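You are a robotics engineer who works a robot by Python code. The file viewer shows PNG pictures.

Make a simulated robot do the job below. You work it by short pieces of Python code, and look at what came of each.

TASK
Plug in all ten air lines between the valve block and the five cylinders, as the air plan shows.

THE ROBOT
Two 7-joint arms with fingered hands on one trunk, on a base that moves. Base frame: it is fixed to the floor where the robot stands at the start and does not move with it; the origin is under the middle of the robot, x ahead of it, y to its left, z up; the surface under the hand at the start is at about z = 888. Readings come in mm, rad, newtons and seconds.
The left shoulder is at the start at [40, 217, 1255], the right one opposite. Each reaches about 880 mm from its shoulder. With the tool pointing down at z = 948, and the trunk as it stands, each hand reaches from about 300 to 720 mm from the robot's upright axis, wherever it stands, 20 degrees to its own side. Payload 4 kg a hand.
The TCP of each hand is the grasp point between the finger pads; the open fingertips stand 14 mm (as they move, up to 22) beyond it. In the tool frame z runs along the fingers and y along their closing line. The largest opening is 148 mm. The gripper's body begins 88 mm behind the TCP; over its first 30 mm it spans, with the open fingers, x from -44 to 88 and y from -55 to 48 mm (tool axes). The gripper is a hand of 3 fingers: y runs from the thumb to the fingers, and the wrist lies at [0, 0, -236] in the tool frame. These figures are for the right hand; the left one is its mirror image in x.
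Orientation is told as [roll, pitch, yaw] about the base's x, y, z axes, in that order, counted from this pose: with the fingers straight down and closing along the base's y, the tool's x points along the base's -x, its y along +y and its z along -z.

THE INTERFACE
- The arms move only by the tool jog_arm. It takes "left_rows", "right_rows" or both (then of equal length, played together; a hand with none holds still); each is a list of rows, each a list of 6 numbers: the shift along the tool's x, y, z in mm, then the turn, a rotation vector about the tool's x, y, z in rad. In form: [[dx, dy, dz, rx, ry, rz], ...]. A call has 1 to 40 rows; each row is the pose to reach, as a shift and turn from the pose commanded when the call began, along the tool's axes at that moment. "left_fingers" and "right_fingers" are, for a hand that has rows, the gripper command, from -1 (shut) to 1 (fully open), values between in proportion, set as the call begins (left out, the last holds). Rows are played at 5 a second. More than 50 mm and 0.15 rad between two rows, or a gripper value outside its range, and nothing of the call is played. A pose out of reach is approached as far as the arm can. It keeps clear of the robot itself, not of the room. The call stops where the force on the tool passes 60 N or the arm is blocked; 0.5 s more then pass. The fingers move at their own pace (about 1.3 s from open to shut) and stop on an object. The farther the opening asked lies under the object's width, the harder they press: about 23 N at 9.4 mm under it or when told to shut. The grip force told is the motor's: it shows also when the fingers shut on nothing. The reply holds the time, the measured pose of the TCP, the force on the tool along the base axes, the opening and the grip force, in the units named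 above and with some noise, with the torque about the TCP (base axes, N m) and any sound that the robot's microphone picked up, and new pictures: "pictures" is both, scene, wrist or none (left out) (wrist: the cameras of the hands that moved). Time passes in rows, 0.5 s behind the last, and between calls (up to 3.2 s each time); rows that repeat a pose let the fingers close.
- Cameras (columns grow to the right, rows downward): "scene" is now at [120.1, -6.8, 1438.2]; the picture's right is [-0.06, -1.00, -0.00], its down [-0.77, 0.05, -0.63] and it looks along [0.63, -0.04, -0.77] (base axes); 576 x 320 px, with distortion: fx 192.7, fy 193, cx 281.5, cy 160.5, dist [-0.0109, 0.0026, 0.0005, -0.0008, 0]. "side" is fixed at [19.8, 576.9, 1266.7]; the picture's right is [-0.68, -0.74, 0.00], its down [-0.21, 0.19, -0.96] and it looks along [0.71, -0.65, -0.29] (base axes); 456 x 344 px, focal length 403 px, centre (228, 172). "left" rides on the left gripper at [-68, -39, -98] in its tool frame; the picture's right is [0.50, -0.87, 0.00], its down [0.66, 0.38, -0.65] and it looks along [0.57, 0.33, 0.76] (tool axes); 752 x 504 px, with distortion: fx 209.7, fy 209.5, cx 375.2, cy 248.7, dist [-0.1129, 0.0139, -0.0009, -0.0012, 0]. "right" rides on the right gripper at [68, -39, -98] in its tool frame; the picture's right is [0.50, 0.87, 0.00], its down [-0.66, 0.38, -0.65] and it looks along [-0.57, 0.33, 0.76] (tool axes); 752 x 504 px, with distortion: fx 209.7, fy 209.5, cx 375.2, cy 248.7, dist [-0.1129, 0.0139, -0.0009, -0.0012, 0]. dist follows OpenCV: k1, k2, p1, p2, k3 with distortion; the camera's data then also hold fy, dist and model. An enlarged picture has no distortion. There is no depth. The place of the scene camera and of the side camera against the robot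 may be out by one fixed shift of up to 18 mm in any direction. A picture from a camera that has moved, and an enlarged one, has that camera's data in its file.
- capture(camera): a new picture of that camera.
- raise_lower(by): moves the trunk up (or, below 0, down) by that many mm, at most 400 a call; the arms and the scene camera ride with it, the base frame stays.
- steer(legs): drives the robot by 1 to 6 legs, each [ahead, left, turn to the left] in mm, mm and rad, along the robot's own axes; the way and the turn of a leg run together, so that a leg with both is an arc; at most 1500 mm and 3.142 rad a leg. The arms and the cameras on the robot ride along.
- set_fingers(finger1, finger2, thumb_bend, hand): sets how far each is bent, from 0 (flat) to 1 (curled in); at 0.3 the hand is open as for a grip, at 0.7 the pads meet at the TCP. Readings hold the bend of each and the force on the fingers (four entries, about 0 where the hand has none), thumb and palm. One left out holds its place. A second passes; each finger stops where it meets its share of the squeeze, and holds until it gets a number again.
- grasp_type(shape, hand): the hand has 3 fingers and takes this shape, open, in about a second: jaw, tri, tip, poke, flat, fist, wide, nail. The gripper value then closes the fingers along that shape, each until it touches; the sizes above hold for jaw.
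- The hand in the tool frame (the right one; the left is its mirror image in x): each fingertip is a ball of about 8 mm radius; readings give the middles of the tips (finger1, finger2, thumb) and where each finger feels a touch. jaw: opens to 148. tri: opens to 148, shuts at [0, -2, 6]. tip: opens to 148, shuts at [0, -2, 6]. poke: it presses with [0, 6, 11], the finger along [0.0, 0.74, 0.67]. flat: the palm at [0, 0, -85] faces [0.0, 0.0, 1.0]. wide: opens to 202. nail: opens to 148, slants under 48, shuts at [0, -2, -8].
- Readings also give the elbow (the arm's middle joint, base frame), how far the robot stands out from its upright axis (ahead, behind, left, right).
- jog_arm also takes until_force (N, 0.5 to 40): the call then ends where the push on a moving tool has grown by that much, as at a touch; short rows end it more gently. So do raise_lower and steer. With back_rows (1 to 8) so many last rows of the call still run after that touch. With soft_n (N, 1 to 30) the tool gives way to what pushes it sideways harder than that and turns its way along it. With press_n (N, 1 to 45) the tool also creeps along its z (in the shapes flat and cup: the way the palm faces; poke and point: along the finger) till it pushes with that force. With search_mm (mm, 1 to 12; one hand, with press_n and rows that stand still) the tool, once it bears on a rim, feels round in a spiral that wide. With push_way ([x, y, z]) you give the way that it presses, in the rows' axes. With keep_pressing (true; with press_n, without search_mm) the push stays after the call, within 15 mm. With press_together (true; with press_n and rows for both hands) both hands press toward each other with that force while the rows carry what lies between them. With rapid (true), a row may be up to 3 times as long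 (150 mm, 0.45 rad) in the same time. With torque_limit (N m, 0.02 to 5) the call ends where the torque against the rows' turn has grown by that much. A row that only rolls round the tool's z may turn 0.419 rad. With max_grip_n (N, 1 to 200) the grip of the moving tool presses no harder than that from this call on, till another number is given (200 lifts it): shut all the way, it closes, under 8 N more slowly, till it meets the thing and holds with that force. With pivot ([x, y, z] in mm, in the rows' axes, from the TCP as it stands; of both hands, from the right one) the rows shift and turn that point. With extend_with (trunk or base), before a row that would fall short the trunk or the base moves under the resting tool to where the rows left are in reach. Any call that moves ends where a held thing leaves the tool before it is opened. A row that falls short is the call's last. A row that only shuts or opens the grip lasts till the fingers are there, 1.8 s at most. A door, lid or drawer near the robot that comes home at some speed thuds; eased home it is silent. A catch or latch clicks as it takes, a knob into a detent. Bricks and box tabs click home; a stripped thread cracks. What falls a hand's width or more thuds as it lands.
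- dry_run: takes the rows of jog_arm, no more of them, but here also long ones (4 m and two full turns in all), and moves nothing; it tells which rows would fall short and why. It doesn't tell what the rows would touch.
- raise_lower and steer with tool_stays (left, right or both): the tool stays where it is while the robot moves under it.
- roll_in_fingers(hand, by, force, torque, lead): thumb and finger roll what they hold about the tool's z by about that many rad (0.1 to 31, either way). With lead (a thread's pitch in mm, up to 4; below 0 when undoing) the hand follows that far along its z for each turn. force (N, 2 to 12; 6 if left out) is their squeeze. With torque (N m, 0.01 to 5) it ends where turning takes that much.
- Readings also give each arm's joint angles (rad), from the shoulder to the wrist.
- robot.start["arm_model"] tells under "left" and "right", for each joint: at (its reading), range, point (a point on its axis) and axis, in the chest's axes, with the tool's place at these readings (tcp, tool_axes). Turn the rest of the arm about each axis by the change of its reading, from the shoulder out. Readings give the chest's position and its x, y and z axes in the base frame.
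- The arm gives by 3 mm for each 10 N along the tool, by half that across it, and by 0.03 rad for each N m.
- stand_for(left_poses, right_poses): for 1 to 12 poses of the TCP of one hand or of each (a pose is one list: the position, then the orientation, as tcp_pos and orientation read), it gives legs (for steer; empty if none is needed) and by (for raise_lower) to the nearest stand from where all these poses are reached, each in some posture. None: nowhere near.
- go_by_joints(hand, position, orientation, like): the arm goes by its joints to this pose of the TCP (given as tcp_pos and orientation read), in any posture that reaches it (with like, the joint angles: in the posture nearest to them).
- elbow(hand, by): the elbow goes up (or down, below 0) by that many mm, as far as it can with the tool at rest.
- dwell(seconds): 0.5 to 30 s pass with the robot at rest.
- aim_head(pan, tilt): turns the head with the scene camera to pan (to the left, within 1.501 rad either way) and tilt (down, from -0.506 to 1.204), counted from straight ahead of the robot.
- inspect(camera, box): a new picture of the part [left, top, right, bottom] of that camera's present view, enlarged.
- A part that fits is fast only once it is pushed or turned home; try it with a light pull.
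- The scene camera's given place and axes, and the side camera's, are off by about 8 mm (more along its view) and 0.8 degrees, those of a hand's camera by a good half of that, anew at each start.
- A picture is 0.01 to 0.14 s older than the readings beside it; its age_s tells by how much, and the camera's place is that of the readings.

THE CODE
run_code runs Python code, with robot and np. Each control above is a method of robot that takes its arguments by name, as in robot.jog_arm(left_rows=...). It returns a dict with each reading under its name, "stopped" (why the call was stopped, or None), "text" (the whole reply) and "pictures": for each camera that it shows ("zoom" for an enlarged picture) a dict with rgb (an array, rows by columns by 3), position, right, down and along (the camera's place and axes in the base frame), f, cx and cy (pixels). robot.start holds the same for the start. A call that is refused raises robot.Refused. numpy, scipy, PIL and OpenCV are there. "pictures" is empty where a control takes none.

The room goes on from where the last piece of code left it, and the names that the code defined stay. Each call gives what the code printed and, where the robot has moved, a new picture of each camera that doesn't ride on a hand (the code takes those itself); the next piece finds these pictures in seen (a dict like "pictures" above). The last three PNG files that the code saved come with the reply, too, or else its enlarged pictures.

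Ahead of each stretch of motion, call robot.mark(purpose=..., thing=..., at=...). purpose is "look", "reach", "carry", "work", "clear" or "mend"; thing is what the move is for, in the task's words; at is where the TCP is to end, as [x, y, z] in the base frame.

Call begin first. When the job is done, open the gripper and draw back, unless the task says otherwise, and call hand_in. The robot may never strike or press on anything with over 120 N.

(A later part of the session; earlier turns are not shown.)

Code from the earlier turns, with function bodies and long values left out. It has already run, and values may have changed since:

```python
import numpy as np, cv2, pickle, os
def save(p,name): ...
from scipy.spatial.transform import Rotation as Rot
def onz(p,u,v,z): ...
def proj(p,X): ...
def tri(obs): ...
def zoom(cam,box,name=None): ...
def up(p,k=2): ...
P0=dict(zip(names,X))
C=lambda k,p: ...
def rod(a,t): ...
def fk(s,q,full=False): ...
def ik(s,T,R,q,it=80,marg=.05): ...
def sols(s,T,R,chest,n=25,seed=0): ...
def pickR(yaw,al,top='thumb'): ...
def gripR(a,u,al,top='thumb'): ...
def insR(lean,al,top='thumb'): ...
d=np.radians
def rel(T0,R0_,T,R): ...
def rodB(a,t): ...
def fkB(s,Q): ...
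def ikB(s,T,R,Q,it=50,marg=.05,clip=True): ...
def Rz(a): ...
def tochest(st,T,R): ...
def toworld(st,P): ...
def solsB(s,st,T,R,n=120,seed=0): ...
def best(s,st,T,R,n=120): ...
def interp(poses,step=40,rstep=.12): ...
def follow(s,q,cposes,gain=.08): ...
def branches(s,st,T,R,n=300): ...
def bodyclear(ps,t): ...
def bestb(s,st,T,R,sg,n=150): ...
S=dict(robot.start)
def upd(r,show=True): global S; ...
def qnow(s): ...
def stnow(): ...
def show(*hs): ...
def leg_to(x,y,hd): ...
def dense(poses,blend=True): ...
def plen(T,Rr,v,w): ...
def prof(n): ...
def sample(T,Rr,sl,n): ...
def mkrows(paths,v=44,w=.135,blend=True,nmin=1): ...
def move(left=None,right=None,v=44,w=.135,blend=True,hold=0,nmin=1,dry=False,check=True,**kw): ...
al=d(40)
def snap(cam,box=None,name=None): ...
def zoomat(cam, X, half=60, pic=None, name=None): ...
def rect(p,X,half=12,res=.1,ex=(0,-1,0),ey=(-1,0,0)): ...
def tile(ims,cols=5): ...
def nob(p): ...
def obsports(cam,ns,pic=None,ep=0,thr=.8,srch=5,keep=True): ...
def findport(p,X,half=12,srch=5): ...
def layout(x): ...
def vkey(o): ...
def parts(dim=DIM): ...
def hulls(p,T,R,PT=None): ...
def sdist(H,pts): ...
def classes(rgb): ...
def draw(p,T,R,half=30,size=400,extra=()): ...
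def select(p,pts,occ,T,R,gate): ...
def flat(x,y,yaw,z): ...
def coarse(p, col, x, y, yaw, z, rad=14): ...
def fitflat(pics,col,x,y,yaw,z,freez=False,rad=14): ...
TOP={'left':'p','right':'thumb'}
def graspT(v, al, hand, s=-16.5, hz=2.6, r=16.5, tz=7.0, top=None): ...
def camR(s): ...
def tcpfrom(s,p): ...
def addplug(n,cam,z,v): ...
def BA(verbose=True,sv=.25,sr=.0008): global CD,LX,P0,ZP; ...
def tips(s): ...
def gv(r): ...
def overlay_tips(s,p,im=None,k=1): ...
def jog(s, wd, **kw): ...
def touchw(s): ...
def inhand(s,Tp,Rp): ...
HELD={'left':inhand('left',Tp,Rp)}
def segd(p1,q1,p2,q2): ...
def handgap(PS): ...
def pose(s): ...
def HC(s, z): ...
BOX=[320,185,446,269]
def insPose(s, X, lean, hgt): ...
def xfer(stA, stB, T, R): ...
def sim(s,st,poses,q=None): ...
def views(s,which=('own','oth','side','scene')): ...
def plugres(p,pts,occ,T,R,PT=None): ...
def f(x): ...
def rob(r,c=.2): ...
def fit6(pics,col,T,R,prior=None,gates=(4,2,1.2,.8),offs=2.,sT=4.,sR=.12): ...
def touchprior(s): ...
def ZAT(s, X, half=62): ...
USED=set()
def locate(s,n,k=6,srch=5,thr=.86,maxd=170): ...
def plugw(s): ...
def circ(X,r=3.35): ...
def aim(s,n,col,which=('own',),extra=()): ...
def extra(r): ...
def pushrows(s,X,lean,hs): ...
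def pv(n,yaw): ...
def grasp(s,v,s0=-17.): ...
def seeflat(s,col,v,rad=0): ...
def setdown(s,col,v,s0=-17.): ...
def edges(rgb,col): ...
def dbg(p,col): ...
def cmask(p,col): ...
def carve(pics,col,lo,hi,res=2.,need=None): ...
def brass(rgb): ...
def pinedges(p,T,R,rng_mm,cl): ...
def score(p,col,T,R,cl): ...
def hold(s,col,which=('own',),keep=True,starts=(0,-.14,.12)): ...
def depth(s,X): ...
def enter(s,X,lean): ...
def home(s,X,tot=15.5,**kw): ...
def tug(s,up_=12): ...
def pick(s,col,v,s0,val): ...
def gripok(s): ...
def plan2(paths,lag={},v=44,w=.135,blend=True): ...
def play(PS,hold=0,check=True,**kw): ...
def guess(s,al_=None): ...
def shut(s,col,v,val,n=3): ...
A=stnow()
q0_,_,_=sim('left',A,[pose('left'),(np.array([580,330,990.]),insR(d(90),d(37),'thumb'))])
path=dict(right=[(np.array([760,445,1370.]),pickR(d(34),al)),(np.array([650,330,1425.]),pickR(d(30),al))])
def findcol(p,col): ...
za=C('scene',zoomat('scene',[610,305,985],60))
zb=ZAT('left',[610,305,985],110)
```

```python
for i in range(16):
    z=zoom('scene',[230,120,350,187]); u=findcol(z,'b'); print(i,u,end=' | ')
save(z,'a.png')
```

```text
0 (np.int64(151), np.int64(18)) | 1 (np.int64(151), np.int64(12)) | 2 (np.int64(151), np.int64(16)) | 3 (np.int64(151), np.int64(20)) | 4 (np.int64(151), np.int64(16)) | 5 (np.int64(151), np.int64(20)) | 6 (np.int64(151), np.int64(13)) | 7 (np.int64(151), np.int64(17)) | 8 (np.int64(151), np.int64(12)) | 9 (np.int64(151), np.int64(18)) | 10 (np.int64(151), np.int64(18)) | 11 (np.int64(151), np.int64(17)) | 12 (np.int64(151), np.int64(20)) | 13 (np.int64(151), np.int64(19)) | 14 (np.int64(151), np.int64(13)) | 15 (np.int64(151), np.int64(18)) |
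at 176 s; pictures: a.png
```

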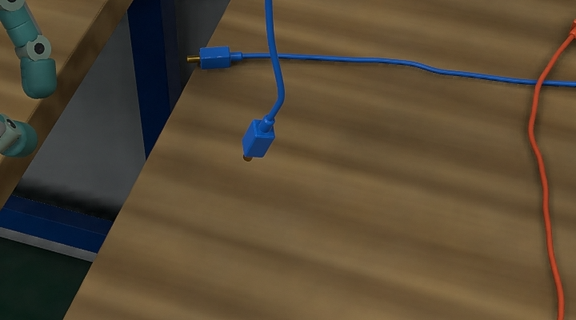

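```python
def where():
    z=zoom('scene',[265,135,335,180]); m=(classes(z['rgb'])['b']>0).astype(np.uint8); m[:60]=0; dt=cv2.GaussianBlur(cv2.distanceTransform(m,cv2.DIST_L2,3),(0,0),4); i,j=np.unravel_index(dt.argmax(),dt.shape)
    return onz(C('scene',z),j,i,990),z
for i in range(3): print(where()[0])
for i in range(4):
    upd(robot.dwell(seconds=.5)); X_,z=where(); print(S['clock'],X_)
save(z,'a.png')
```

```text
[590.84 296.79 990.  ]
[590.84 296.79 990.  ]
[590.84 296.79 990.  ]
180.0 [591.36 296.94 990.  ]
180.7 [590.73 297.17 990.  ]
181.4 [590.73 297.17 990.  ]
182.1 [590.73 297.17 990.  ]
at 182 s; pictures: scene, side, a.png
```

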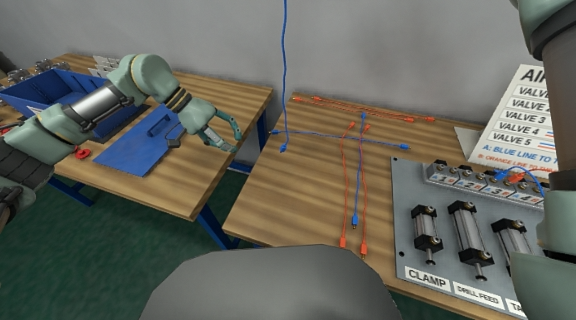

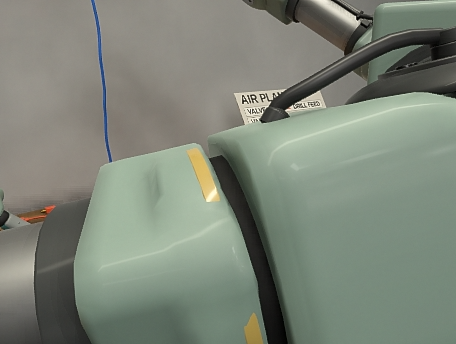

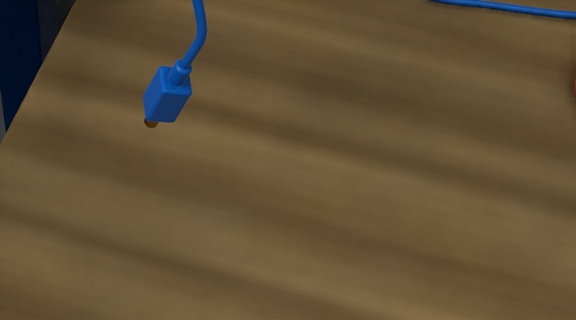

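```python
pa=C('scene',zoomat('scene',[591,297,990],48)); pb=ZAT('left',[591,297,990],75); pc=ZAT('right',[591,297,990],62)
def blob(p,col,X,rad=45):
    m=(classes(p['rgb'])[col]>0).astype(np.uint8); dt=cv2.GaussianBlur(cv2.distanceTransform(m,cv2.DIST_L2,3),(0,0),4); u=proj(p,X)[0]; sc_=p['f']/((np.array(X)-p['position'])@p['along'])
    yy,xx=np.mgrid[:m.shape[0],:m.shape[1]]; dt[np.hypot(xx-u[0],yy-u[1])>rad*sc_]=0; i,j=np.unravel_index(dt.argmax(),dt.shape); return j,i
Xc,rr=tri([(p,*blob(p,'b',[591,297,990])) for p in (pa,pb)]); print(Xc,rr)
def upright(yaw): 
    u=np.array([np.cos(yaw),np.sin(yaw),0]); a=np.array([0,0,-1.]); return np.c_[a,np.cross(u,a),u]
def fitair(V,col,Xc,yaws=(60,82,105,127)):
    CL=[edges(p['rgb'],col)[2] for p in V]; out=[]
    for yw in yaws:
        Rp=upright(d(yw)); (Tp,Rp),e,ims,of=fit6(V,col,Xc+12*Rp[:,0],Rp,offs=1.2,sT=6,sR=.4,gates=(6,3,1.5,.8))
        sc_=sum(score(p,col,Tp+(of[3*i-3:3*i] if i else 0),Rp,cl) for i,(p,cl) in enumerate(zip(V,CL))); out.append((sc_,Tp,Rp,ims)); print(yw,round(sc_,1),Tp,Rp[:,0],'u yaw %.0f'%np.degrees(np.arctan2(Rp[1,2],Rp[0,2])),of)
    return min(out,key=lambda o:o[0])
_,Tp,Rp,ims=fitair([pb,pa],'b',Xc); save(tile(ims+[draw(pc,Tp,Rp)],3),'a.png')
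```

```text
[625.89 307.84 966.01] [10.662394914869537, 10.662394914869335]
60 701.8 [623.74 306.2  952.91] [-0.38  0.05 -0.92] u yaw 69 [ 0.01 -0.02 -0.  ]
82 681.0 [624.84 306.42 951.88] [-0.32  0.1  -0.94] u yaw 82 [ 0.02 -0.06  0.  ]
105 673.2 [625.84 304.67 951.16] [-0.32  0.1  -0.94] u yaw 95 [ 0.01 -0.27 -0.05]
127 639.8 [622.67 304.6  953.16] [-0.42  0.01 -0.91] u yaw 107 [-0.03 -0.08 -0.04]
at 186 s; pictures: a.png
```

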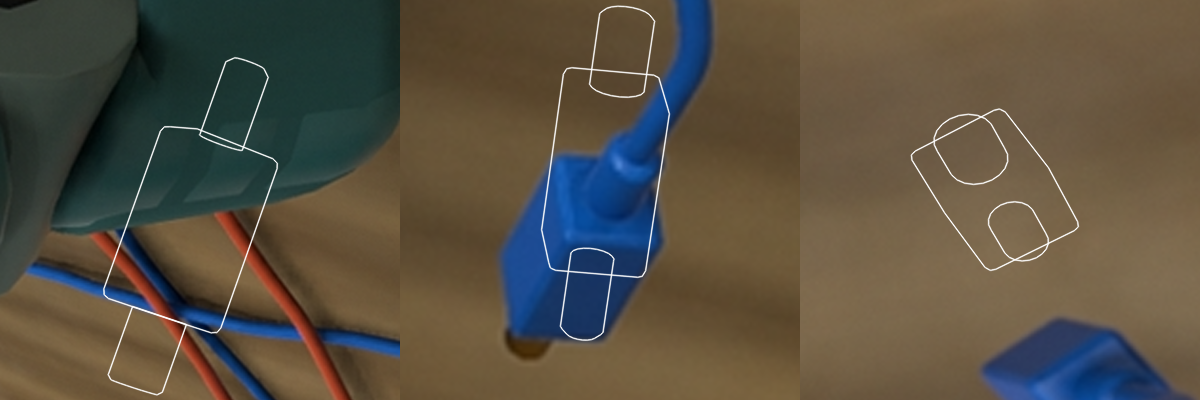

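```python
pc=ZAT('right',[596,299,985],62)
Xc,rr=tri([(p,*blob(p,'b',[596,299,985],30)) for p in (pa,pc)]); print(Xc,rr)
_,Tp,Rp,ims=fitair([pa,pc],'b',Xc); save(tile(ims+[draw(pb,Tp,Rp)],3),'a.png')
```

```text
[598.79 299.56 980.59] [0.22377811993897687, 0.2237781199389028]
60 173.3 [601.21 301.71 968.71] [ 0.19  0.18 -0.97] u yaw 64 [ 0.1   0.03 -0.01]
82 226.1 [601.01 299.45 968.34] [ 0.2   0.03 -0.98] u yaw 95 [0.09 0.07 0.01]
105 241.9 [601.33 299.03 968.93] [ 0.22  0.01 -0.98] u yaw 102 [0.05 0.2  0.02]
127 142.9 [602.22 302.71 969.25] [ 0.26  0.26 -0.93] u yaw 139 [ 0.15 -0.11 -0.02]
at 189 s; pictures: a.png
```

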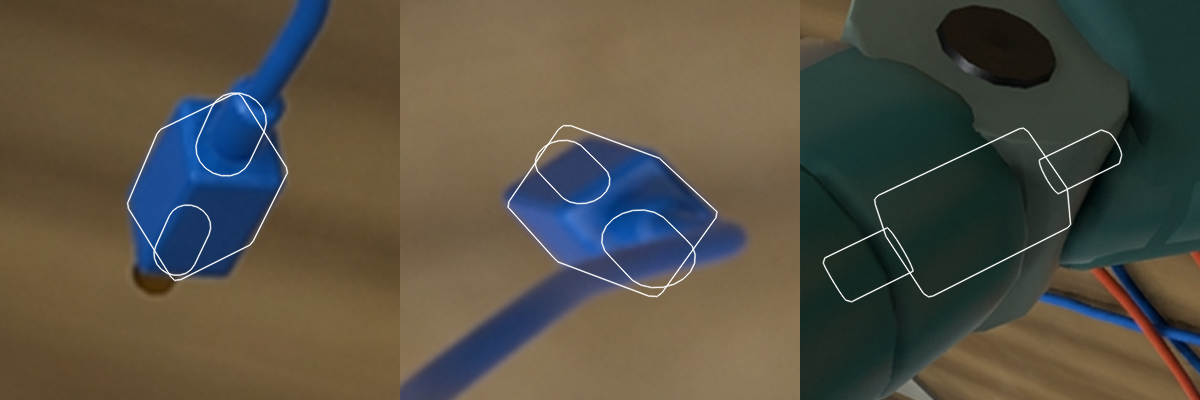

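```python
def fitair(V,col,Xc,yaws=(82,105,127),tilts=((0,0),(-.25,.2),(0,.3),(.2,.2),(-.3,0)),sC=.7):
    CL=[edges(p['rgb'],col)[2] for p in V]; out=[]
    for yw in yaws:
        for tx,ty in tilts:
            Rp=Rot.from_rotvec([ty,-tx,0]).as_matrix()@upright(d(yw))
            (Tp,Rp),e,ims,of=fit6(V,col,Xc+12*Rp[:,0],Rp,offs=1.2,sT=20,sR=1.,gates=(4,2,.8),prior=lambda T,R:(T-12*R[:,0]-Xc)/sC)
            sc_=sum(score(p,col,Tp+(of[3*i-3:3*i] if i else 0),Rp,cl) for i,(p,cl) in enumerate(zip(V,CL))); out.append((sc_,Tp,Rp,ims))
    out.sort(key=lambda o:o[0])
    for sc_,Tp,Rp,_ in out[:4]: print(round(sc_,1),Tp,Rp[:,0],'u yaw %.0f'%np.degrees(np.arctan2(Rp[1,2],Rp[0,2])))
    return out[0]
_,Tp,Rp,ims=fitair([pa],'b',Xc,sC=2); save(tile(ims+[draw(pc,Tp,Rp)],2),'a.png')
```

```text
22.2 [599.78 303.71 969.32] [ 0.08  0.33 -0.94] u yaw 23
22.4 [599.76 303.71 969.3 ] [ 0.08  0.33 -0.94] u yaw 23
22.4 [599.77 303.72 969.31] [ 0.08  0.33 -0.94] u yaw 23
22.9 [599.74 303.72 969.32] [ 0.08  0.33 -0.94] u yaw 23
at 189 s; pictures: a.png
```

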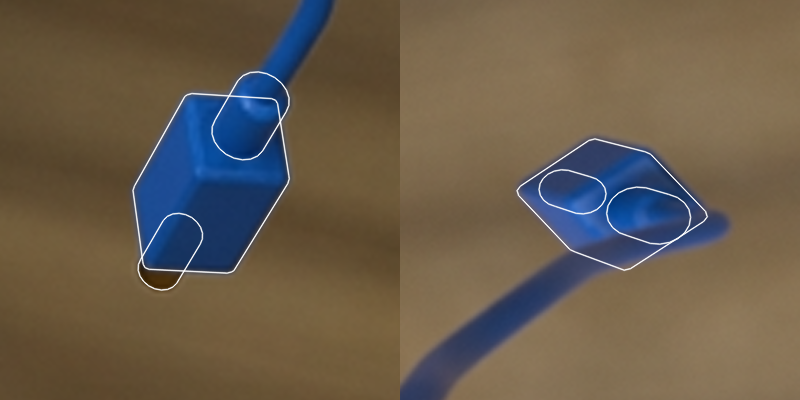

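```python
def faceto(Rp,yaw):
    c=[Rp@Rot.from_rotvec([k*np.pi/2,0,0]).as_matrix() for k in range(4)]; return max(c,key=lambda R:R[:,2]@[np.cos(yaw),np.sin(yaw),0])
def airpose(s,Tp,Rp,al_=d(42),s0=-17.,hz=2.2):
    Rn=gripR(Rp[:,0],Rp[:,2],al_,'thumb'); return Tp+Rp@[s0,0,hz]-Rn@[0,7.15,5.3],gripR(Rp[:,0],Rp[:,2],al_,TOP[s])
Rp=faceto(Rp,d(105)); Ta,Ra=airpose('left',Tp,Rp); print(Ta,Rp[:,2],sim('left',stnow(),[pose('left'),(Ta,Ra)]))
robot.mark(purpose='reach',thing='loose plug of the second blue line',at=[float(x) for x in Ta])
r=move(left=[(Ta+Rp[:,2]*25,Ra)],v=28,hold=1); show('left')
def seeair(s,col,Tp,Rp,which=('scene',)):
    V=[ZAT(s,Tp-12*Rp[:,0],70)]+[C(w_,zoomat(w_,Tp-12*Rp[:,0],48)) for w_ in which]
    (T2,R2),e,ims,of=fit6(V,col,Tp,Rp,offs=1.2,sT=3,sR=.1); print('air plug',T2,'shift',T2-Tp,'turn %.1f'%np.degrees(Rot.from_matrix(R2@Rp.T).magnitude()),'rms %.2f'%e,of); return T2,R2,ims
Tp,Rp,ims=seeair('left','b',Tp,Rp); save(tile(ims,2),'a.png')
```

```text
[593.66 307.85 987.45] [-0.43  0.86  0.27] (array([ 1.34,  0.4 , -1.33,  1.84, -2.33,  1.54,  2.53]), np.float64(0.47), np.float64(0.0))
left T [582.1 326.4 993.4] F [-0.6, 0.1, 0.6] tq [0.02, -0.02, 0.02] w 31.8 gf 0.1 q [ 1.34  0.46 -1.3   1.93 -2.34  1.57  2.54]
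   tips [[-20.3, 11.8, 5.4], [20.7, 11.8, 5.9], [0.0, -24.2, 6.0]] ff [0.1, 0.0, 0.1, 0.0, 0.0, 0.0] bend [0.61, 0.61, 0.62] []
t 191.3 base [105.2, 168.3, 0.341] 1213.8
air plug [599.45 303.34 970.22] shift [-0.33 -0.37  0.91] turn 1.3 rms 0.10 [ 0.04  0.03 -0.02]
at 192 s; pictures: scene, side, a.png
```

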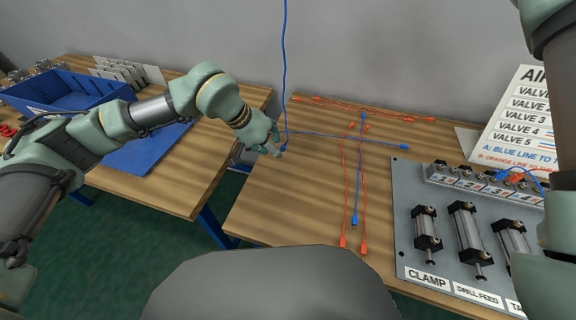

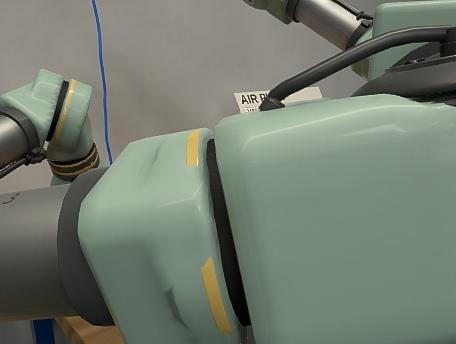

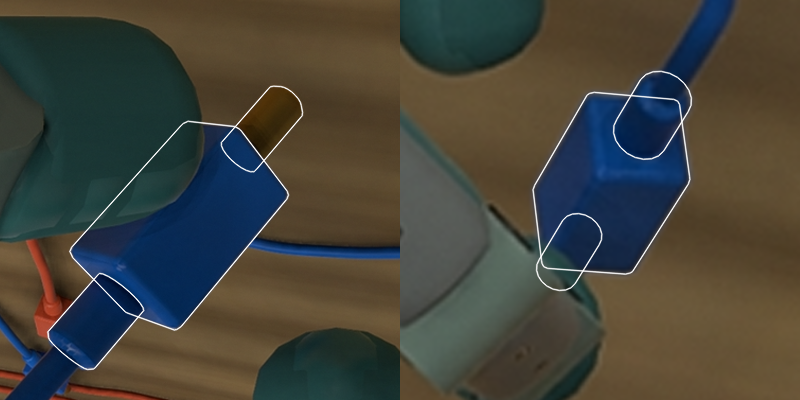

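```python
Ta,Ra=airpose('left',Tp,Rp)
r=move(left=[(Ta,Ra)],v=9,hold=1,check=False,left_fingers=gv(20.5)); 
Tp,Rp,ims=seeair('left','b',Tp,Rp,()); T2,R2=airpose('left',Tp,Rp); e_=Rp.T@(T2-pose('left')[0]); print('left to go',e_)
if np.abs(e_).max()<1.8:
    r=jog('left',[[0,0,0]]*3,left_fingers=-.95); show('left'); HELD['left']=guess('left',d(36)); ims+=hold('left','b',('own','scene'),starts=(0,-.2,.12))
save(tile(ims,3),'a.png')
```

```text
air plug [601.8  302.07 970.45] shift [ 2.34 -1.27  0.22] turn 0.2 rms 0.12 []
left to go [ 0.27 -0.29 -2.4 ]
at 197 s; pictures: scene, side, a.png
```

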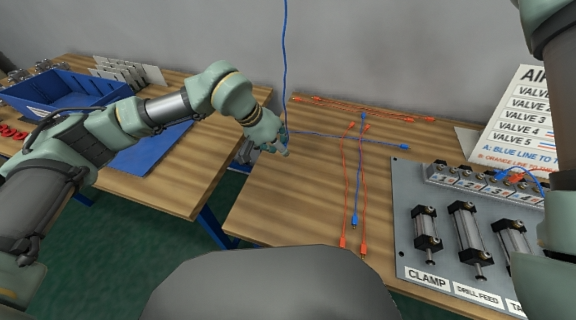

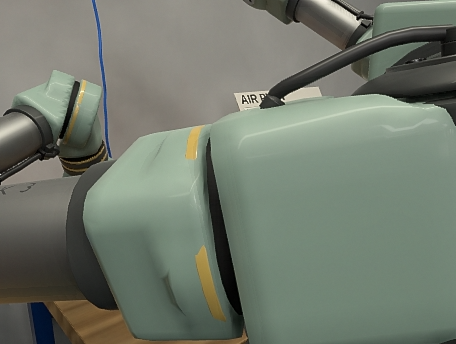

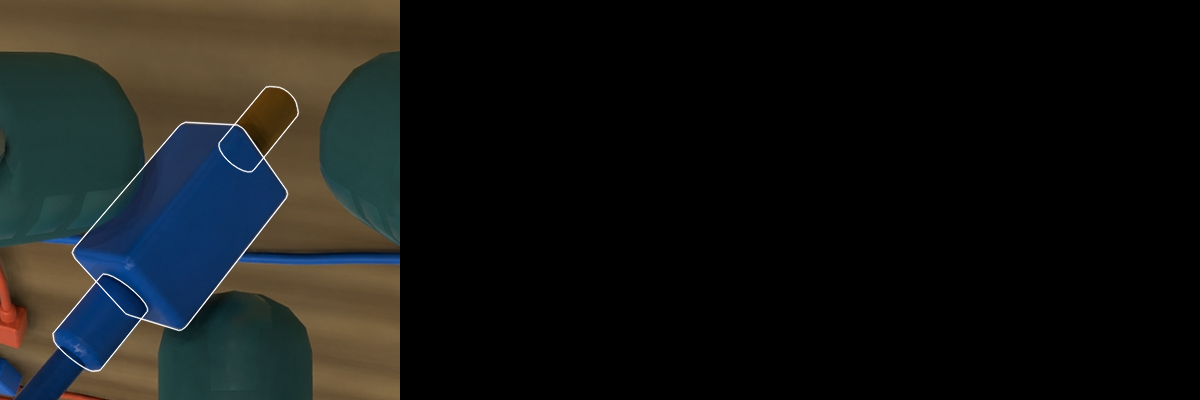

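```python
r=jog('left',[-Rp[:,2]*2.8])
r=jog('left',[[0,0,0]]*3,left_fingers=-.95); show('left')
if 'left_touch' in S and S['left_touch'][0] is not None and S['left_touch'][1] is not None:
    HELD['left']=guess('left',d(36)); ims=hold('left','b',('own','scene'),starts=(0,-.2,.12)); save(tile(ims,2),'a.png')
else: zoom('left',BOX,'a.png')
```

```text
left T [594.2 305.9 988.7] F [-0.8, 0.0, 0.1] tq [-0.04, 0.0, 0.02] w 11.9 gf 19.5 q [ 1.35  0.39 -1.32  1.85 -2.34  1.58  2.53]
   tips [[-12.3, 3.7, 5.0], [11.3, 4.8, 5.3], [0.3, -7.0, 3.1]] ff [15.7, 15.6, 0.0, 0.1, 10.2, 0.1] bend [0.68, 0.69, 0.68] [('left_touch', [[-7.4, 4.1, 4.5], [5.9, 4.0, 4.9], [0.1, -3.1, 5.1]])]
t 202.6 base [105.2, 168.3, 0.341] 1213.8
left scores [300.2, 299.3, 300.6] rms 0.13 alpha 32.6 face [-0.39 -4.36 18.96] change [ 0.36 -1.55 -1.15] 3.5 deg touches [[-16.8, 6.8, 0.9], [-16.3, -6.5, 0.4], [-12.3, -0.8, 6.3]]
at 203 s; pictures: scene, side, a.png
```

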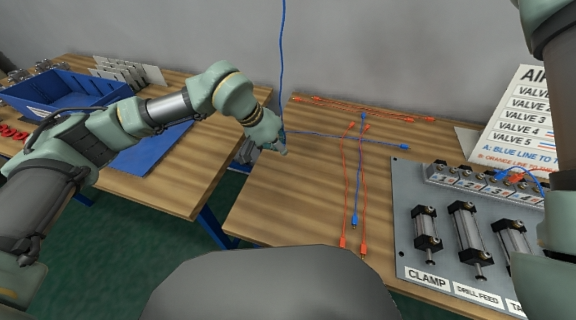

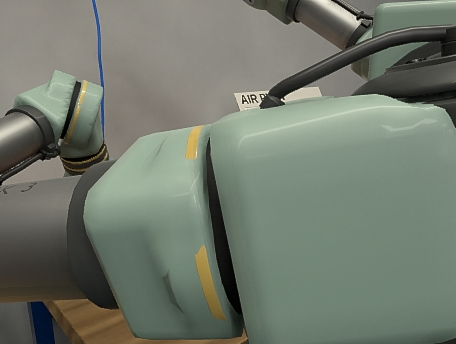

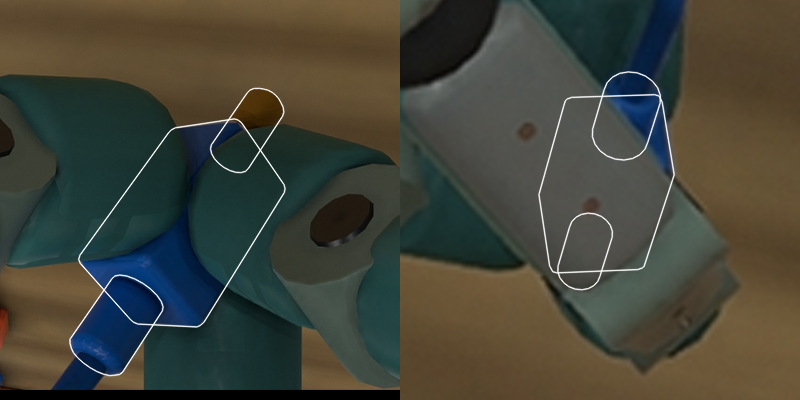

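```python
leanR=d(-80); leanL=d(85); A=stnow(); stI=(80,-385,0,A[3])
ims=hold('right','b')
HR=insPose('right',P0['4A'],leanR,120); HL=insPose('left',[500,-135,P0['ejR'][2]],leanL,125)
hr=xfer(A,stI,*HR); hl=xfer(A,stI,*HL); print(hr[0],hl[0])
T,R=pose('right'); mid=R@Rot.from_rotvec(Rot.from_matrix(R.T@hr[1]).as_rotvec()*.55).as_matrix()
path=dict(right=[(np.array([700,190,1300.]),mid),hr],left=[hl])
rows,PS=mkrows(path); print(handgap(PS), [round(np.linalg.norm(a[0]-b[0])) for a,b in zip(PS['left'],PS['right'])])
q,mm,w=sim('right',A,[pose('right')]+path['right']); print(q,mm,w, sim('right',stI,[HR,insPose('right',P0['4A'],leanR,0)],q))
q,mm,w=sim('left',A,[pose('left')]+path['left']); print(q,mm,w, sim('left',stI,[HL,insPose('left',P0['ejR'],d(75),0)],q))
save(tile(ims,1),'a.png')
```

```text
right scores [74.3, 100.1, 74.6] rms 0.24 alpha 40.9 face [ 1.13 -2.69 18.19] change [ 1.24  0.57 -1.8 ] 4.9 deg touches [[-14.5, -6.1, 2.9], [-15.9, 6.3, 4.0], [-8.8, 0.2, 6.3]]
[ 666.42  385.15 1086.69] [ 416.25  550.83 1086.24]
[262. 265. 274. 289. 309. 329. 349. 370. 390. 400. 382. 362. 342. 326. 313. 305. 301. 300.] [433, 420, 406, 395, 389, 386, 387, 393, 402, 405, 384, 362, 342, 326, 313, 305, 301, 300]
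[ 1.51  0.25 -1.22  0.97  2.48 -1.74 -0.52] 0.2 0.0 (array([ 1.28,  0.24, -1.15,  0.95,  2.28, -1.64, -0.67]), np.float64(0.44), np.float64(0.0))
[ 1.4   1.14 -1.12  1.88 -1.68  1.84  1.71] 0.53 0.0 (array([ 1.27,  0.22, -1.31,  1.58, -2.01,  1.51,  2.17]), np.float64(0.56), np.float64(0.0))
at 207 s; pictures: a.png
```

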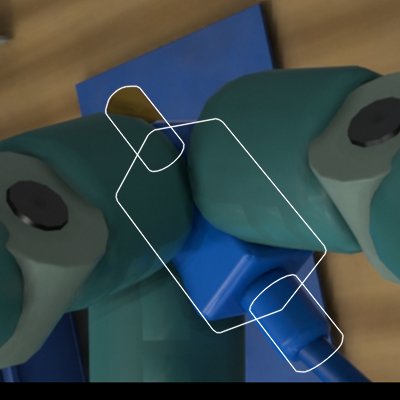

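```python
HELD['right']=guess('right',d(37))
HR=insPose('right',P0['4A'],leanR,120); hr=xfer(A,stI,*HR)
mid=R@Rot.from_rotvec(Rot.from_matrix(R.T@hr[1]).as_rotvec()*.55).as_matrix()
path=dict(right=[(np.array([700,310,1270.]),mid),hr],left=[hl])
rows,PS=mkrows(path); print(handgap(PS), [round(np.linalg.norm(a[0]-b[0])) for a,b in zip(PS['left'],PS['right'])])
robot.mark(purpose='carry',thing='second blue line, to valve 4 port A',at=[float(x) for x in insPose('right',P0['4A'],leanR,0)[0]])
r=move(**path,hold=1); show(); save(up(zoom('scene',[100,10,360,155])),'a.png')
```

```text
[260. 257. 257. 263. 272. 283. 294. 304. 314. 313. 305. 299. 293. 291. 293. 297. 300.] [432, 414, 394, 376, 361, 348, 339, 334, 331, 321, 308, 299, 293, 291, 293, 297, 300]
left T [ 415.9  551.  1085.7] F [-0.2, 0.2, -0.8] tq [0.04, 0.02, 0.01] w 10.8 gf 17.2 q [ 1.39  1.15 -1.08  1.92 -1.68  1.85  1.74]
   tips [[-12.3, 3.7, 5.0], [11.3, 4.8, 5.3], [0.3, -7.0, 3.1]] ff [14.6, 14.5, 0.0, 0.1, 10.8, 0.0] bend [0.68, 0.69, 0.68] [('left_touch', [[-7.1, 4.0, 4.9], [6.8, 4.3, 5.3], [0.0, -3.1, 5.4]])]
right T [ 666.2  384.2 1089.3] F [0.1, -0.2, 0.4] tq [0.02, 0.0, 0.0] w 10.6 gf 16.5 q [ 1.55  0.27 -1.25  1.04  2.47 -1.75 -0.43]
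   tips [[10.9, 4.0, 4.6], [-10.8, 5.4, 5.1], [0.5, -7.5, 2.7]] ff [18.6, 18.6, 0.1, 0.0, 1.5, 0.0] bend [0.69, 0.69, 0.68] [('right_touch', [[6.2, 3.6, 4.3], [-6.5, 4.6, 4.8], [0.2, -0.7, 7.1]])]
t 210.7 base [105.2, 168.3, 0.341] 1214.3
at 211 s; pictures: scene, side, a.png
```

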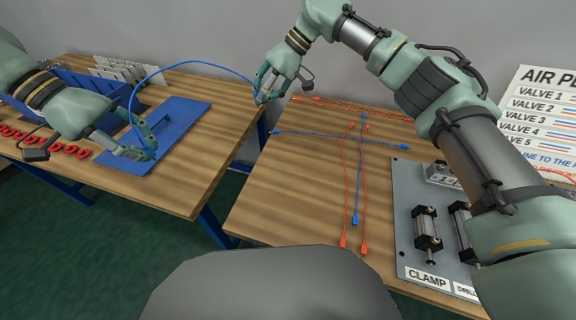

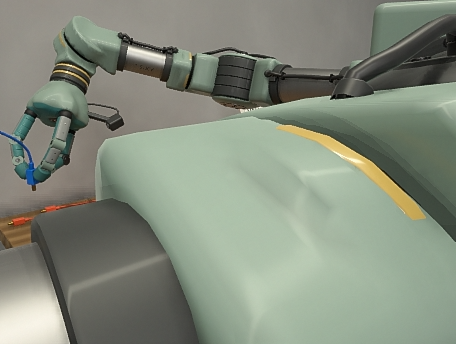

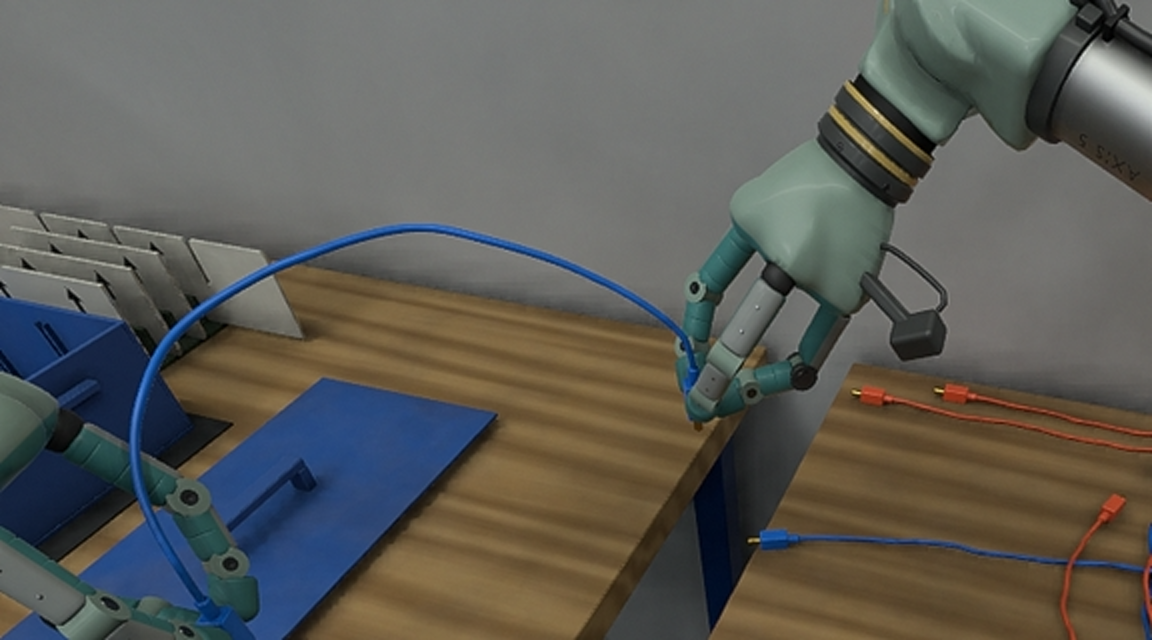

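```python
def drive(x,y,hd):
    x0,y0,h0,_=stnow(); L_=np.hypot(x-x0,y-y0); bulge=-(hd-h0)*np.sign(y0-y)*L_/8
    if bulge>8:
        mid=((x0+x)/2-bulge*.25,(y0+y)/2,(h0+hd)/2); keep=S['robot x, y, heading']; l1=leg_to(*mid); S['robot x, y, heading']=list(mid); l2=leg_to(x,y,hd); S['robot x, y, heading']=keep; legs=[l1,l2]
    else: legs=[leg_to(x,y,hd)]
    return upd(robot.steer(legs=legs))
r=drive(*stI[:3]); show()
ims=hold('right','b',('own','oth'))+hold('left','b'); save(tile(ims,3),'a.png')
zb=zoom('scene',[220,100,380,190]); save(up(zb),'b.png')
pa=C('scene',zb); pb=ZAT('left',[600,-420,990],110); pc=ZAT('right',[620,-420,990],200)
for col in 'bo':
    G=carve([pa,pb,pc],col,[430,-540,945],[715,-280,1060],2.5); print(col)
    for x in range(690,430,-20):
        k=np.abs(G[:,0]-x)<3
        if k.any(): print('  ',np.median(G[k],0),np.ptp(G[k],axis=0))
```

```text
left T [ 497.7 -122.2 1086.5] F [-0.5, -0.1, 0.1] tq [0.04, 0.0, -0.02] w 10.8 gf 16.9 q [ 1.39  1.15 -1.08  1.92 -1.68  1.85  1.74]
   tips [[-12.3, 3.7, 5.0], [11.3, 4.8, 5.3], [0.3, -7.0, 3.1]] ff [14.5, 14.5, 0.1, 0.0, 10.6, 0.1] bend [0.68, 0.69, 0.68] [('left_touch', [[-6.7, 4.2, 4.9], [5.9, 3.3, 5.2], [0.2, -2.6, 5.6]])]
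right T [ 679.2 -365.5 1086.6] F [0.1, -0.8, 0.1] tq [0.01, -0.01, 0.02] w 10.5 gf 16.2 q [ 1.55  0.27 -1.25  1.04  2.47 -1.76 -0.42]
   tips [[10.9, 4.0, 4.6], [-10.8, 5.4, 5.1], [0.5, -7.5, 2.7]] ff [18.0, 18.0, 0.0, 0.0, 1.6, 0.1] bend [0.69, 0.68, 0.68] [('right_touch', [[7.3, 3.5, 4.8], [-5.6, 4.8, 4.1], [-0.2, -0.7, 7.1]])]
t 214.7 base [82.5, -379.2, 0.003] 1213.6
right scores [117.4, 121.2, 116.8] rms 0.13 alpha 35.5 face [ 0.26 -2.49 20.23] change [-0.09 -0.06  0.45] 2.0 deg touches [[-16.2, -6.7, 4.0], [-17.2, 6.2, 3.5], [-11.7, 0.6, 6.2]]
left scores [-2.9, -3.1, -2.9] rms 0.10 alpha 30.6 face [-0.28 -3.8  19.86] change [0.11 0.56 0.9 ] 2.1 deg touches [[-17.0, 6.3, 0.8], [-16.3, -6.3, 1.3], [-12.9, -0.5, 6.2]]
b
   [ 690.  -427.5 1027.5] [  5.  180.   87.5]
   [ 672.5 -287.5  965. ] [ 5.  12.5 25. ]
   [ 650. -375. 1055.] [ 5.  47.5 82.5]
   [ 632.5 -387.5  955. ] [ 2.5 50.  32.5]
o
   [ 670.  -342.5 1020. ] [ 5.  37.5 10. ]
   [ 650.  -352.5 1030. ] [ 5.  17.5  7.5]
   [ 630.  -382.5 1022.5] [ 5. 25. 15.]
   [ 610. -425. 1005.] [ 5.  17.5 12.5]
at 215 s; pictures: scene, side, a.png, b.png
```

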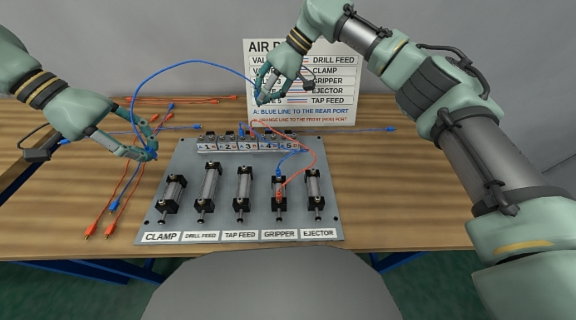

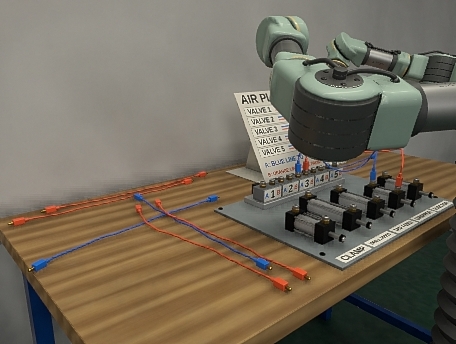

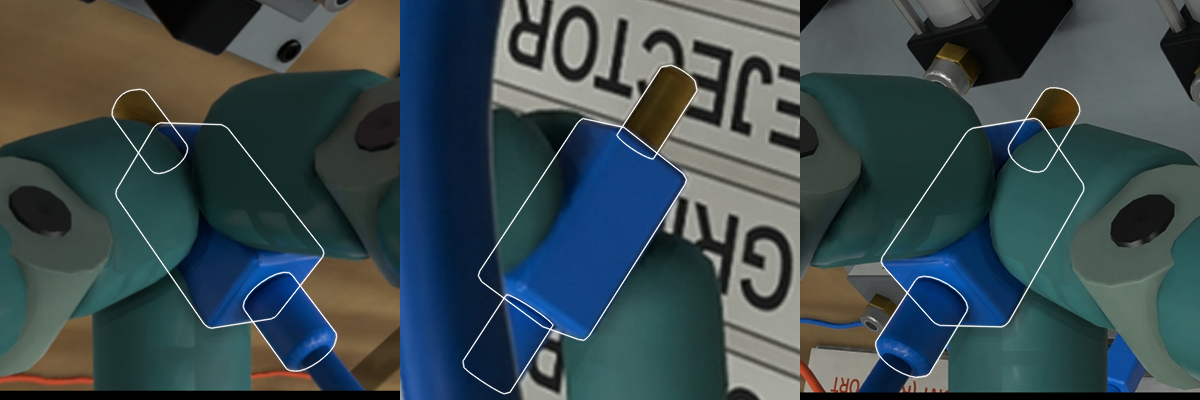

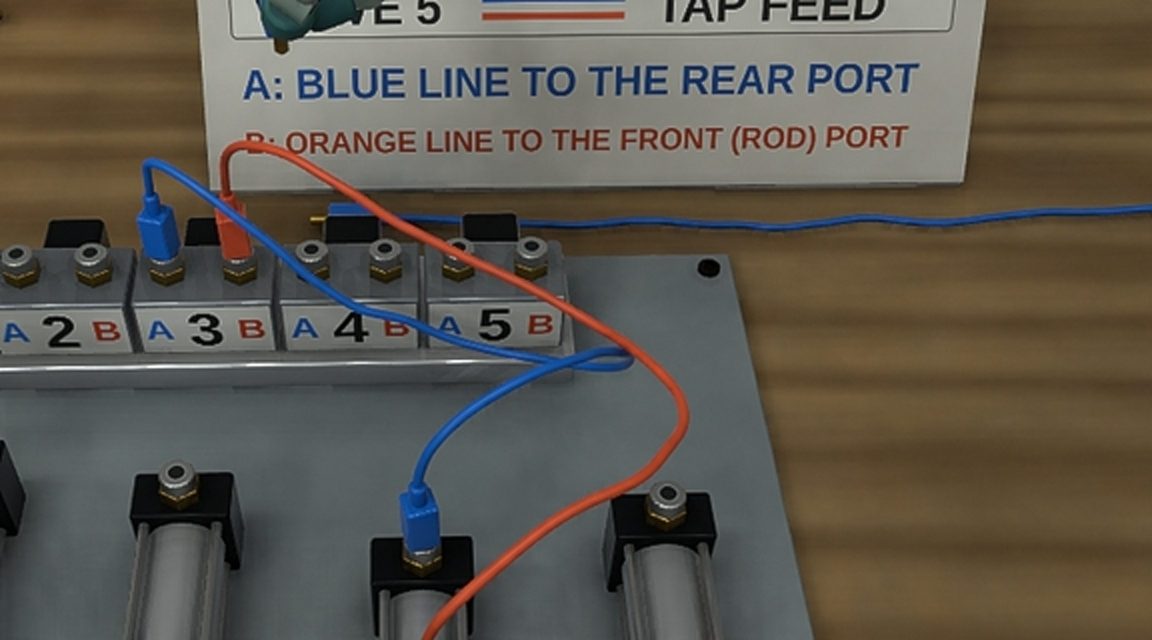

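```python
X=P0['4A']+[-.5,.8,-.5]; hv=insPose('right',X,leanR,20)
r=move(right=[(hv[0]+[8,0,65],hv[1]),(hv[0]+[6,0,25],hv[1]),hv],v=26,hold=2,blend=12); show('right')
X,ims=aim('right','4A','b',extra=('left','scene')); save(tile(ims,4),'a.png')
```

```text
right T [ 679.  -364.9  989.2] F [0.0, 0.6, 0.0] tq [-0.02, 0.0, 0.0] w 10.6 gf 16.5 q [ 1.38  0.28 -1.26  1.07  2.29 -1.63 -0.5 ]
   tips [[12.3, 3.3, 3.6], [-11.3, 3.2, 5.1], [0.1, -4.5, 2.1]] ff [13.9, 14.1, 0.0, 0.1, 8.2, 0.0] bend [0.69, 0.69, 0.69] [('right_touch', [[6.4, 3.3, 4.4], [-5.9, 3.2, 5.4], [-0.5, -1.5, 4.8]])]
t 216.4 base [82.5, -379.0, 0.003] 1214.5
right scores [7.3, 8.1, 6.3] rms 0.20 alpha 35.1 face [ 0.4  -3.38 19.73] change [ 0.14 -0.89 -0.51] 0.7 deg touches [[-16.6, -5.6, 2.9], [-15.3, 6.5, 3.3], [-13.2, 0.9, 7.1]]
port 4A seen ['4A', '4B', '5A', '5B', 'tapR'] offset [-1.24  0.7  -0.31] res 0.5
tip - port [0.42 0.92 9.4 ] tilt 0.9
at 216 s; pictures: scene, side, a.png
```

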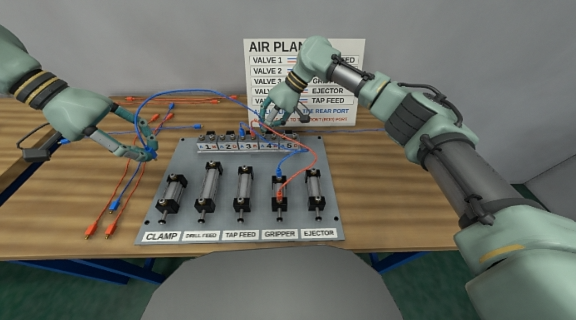

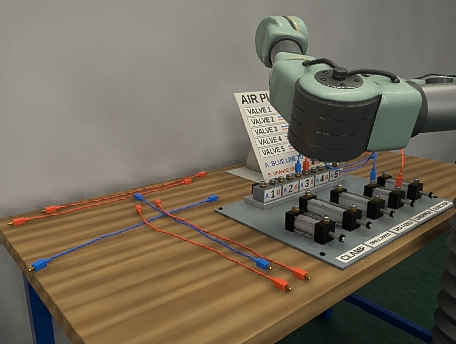

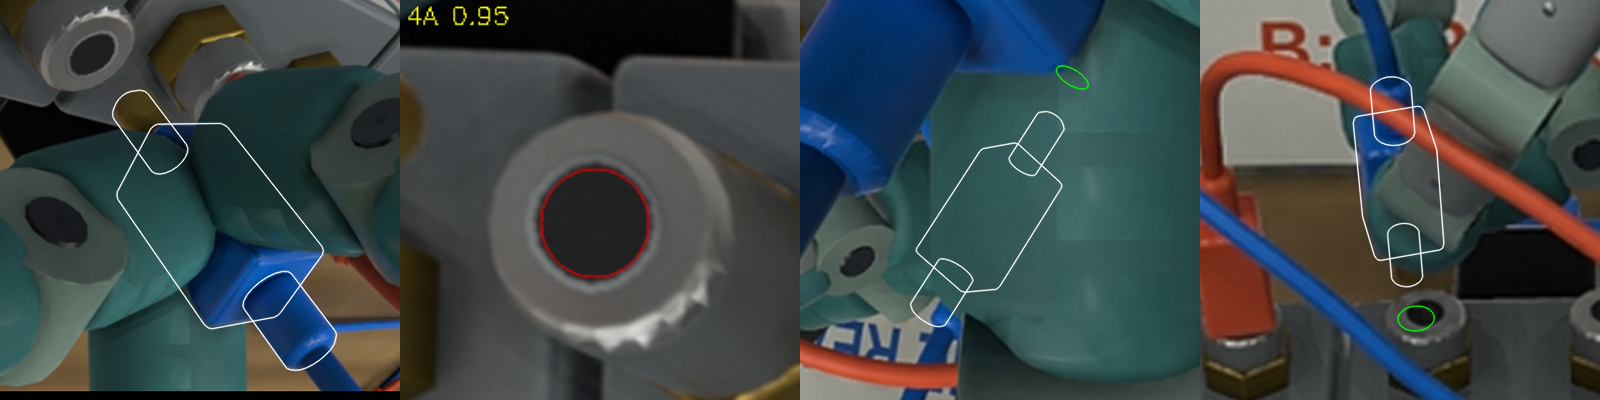

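```python
def plugin(s,n,X,lean,what):
    robot.mark(purpose='work',thing=what,at=[float(x) for x in insPose(s,X,lean,0)[0]])
    if not enter(s,X,lean): return False
    ok=home(s,X)
    if ok: USED.add(n); tug(s)
    return ok
def letgo(s,what,at):
    robot.mark(purpose='clear',thing=what,at=[float(x) for x in at])
    r=upd(robot.set_fingers(hand=s,finger1=.645,finger2=.645)); HELD.pop(s); print('open',S[s+'_finger forces'],S[s+'_ft_force'])
ok=plugin('right','4A',X,leanR,'second blue line into valve 4 port A'); print(ok)
if ok:
    A=stnow(); stP=(100,0,d(17),A[3]); parkR=xfer(A,stP,np.array([770,-30,1170.]),pickR(-.2,al)); print(parkR[0])
    letgo('right','second blue line at valve 4 port A',parkR[0])
    T,R=pose('right'); leanL=d(80); hl=insPose('left',P0['ejR']+[0,-14,0],leanL,112); TL_,RL_=pose('left')
    path=dict(right=[(T-R[:,2]*70,R),(T-R[:,2]*70+[10,-40,60],R),parkR],left=[hl])
    PS=plan2(path,dict(left=5)); print(handgap(PS))
    robot.mark(purpose='carry',thing='second blue line, to the rear port of the ejector',at=[float(x) for x in insPose('left',P0['ejR'],leanL,0)[0]])
    r=play(PS,hold=1); show()
    ims=hold('left','b'); save(tile(ims,1),'a.png'); save(up(ZAT('left',P0['ejR']+[0,0,20],130)),'b.png')
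```

```text
entered [ 0.86  0.49 -4.32] F [0.4, -1.9, 4.3] ff [14.6, 14.3, 0.1, 0.1, 10.6, 0.1]
heard snap
home [  1.05  -0.86 -12.63] F [-1.1, -4.6, 15.6] ff [18.1, 16.9, 0.0, 0.0, 11.4, 0.1]
pull [-0.4, -1.2, -2.2] None
True
[ 715.22 -601.68 1170.  ]
open [0.0, 0.0, 0.1, 0.0, 1.5, 0.0] [-0.2, -1.4, 0.1]
[332. 342. 358. 379. 394. 390. 371. 345. 320. 297. 274. 253. 226. 188. 152. 133. 131. 130.]
left T [ 535.8 -512.5 1074.5] F [-0.4, 0.4, 0.5] tq [0.03, 0.01, 0.02] w 10.7 gf 17.0 q [ 1.49  0.14 -1.23  1.6  -1.99  1.67  2.34]
   tips [[-12.3, 3.7, 5.0], [11.3, 4.8, 5.3], [0.3, -7.0, 3.1]] ff [13.5, 14.0, 0.0, 0.0, 10.5, 0.1] bend [0.68, 0.69, 0.68] [('left_touch', [[-7.2, 4.2, 4.4], [6.1, 2.7, 4.6], [0.0, -2.1, 5.1]])]
right T [ 714.5 -601.3 1168.1] F [-0.3, -0.2, -0.5] tq [-0.01, 0.0, 0.03] w 7.1 gf 0.1 q [ 1.77  0.57 -1.49  1.81  1.71 -2.27 -0.73]
   tips [[16.8, 8.6, 6.1], [-17.2, 9.4, 5.8], [-0.8, -5.2, 2.5]] ff [0.0, 0.0, 0.0, 0.1, 0.0, 0.0] bend [0.64, 0.64, 0.69] []
t 226.7 base [82.5, -379.0, 0.003] 1211.4
left scores [-5.5, -5.6, -5.3] rms 0.12 alpha 30.2 face [-0.29 -3.67 19.79] change [-0.01  0.13 -0.07] 0.3 deg touches [[-17.3, 6.9, 0.9], [-16.3, -6.4, 2.1], [-13.5, -0.4, 6.0]]
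at 227 s; pictures: scene, side, a.png, b.png
```

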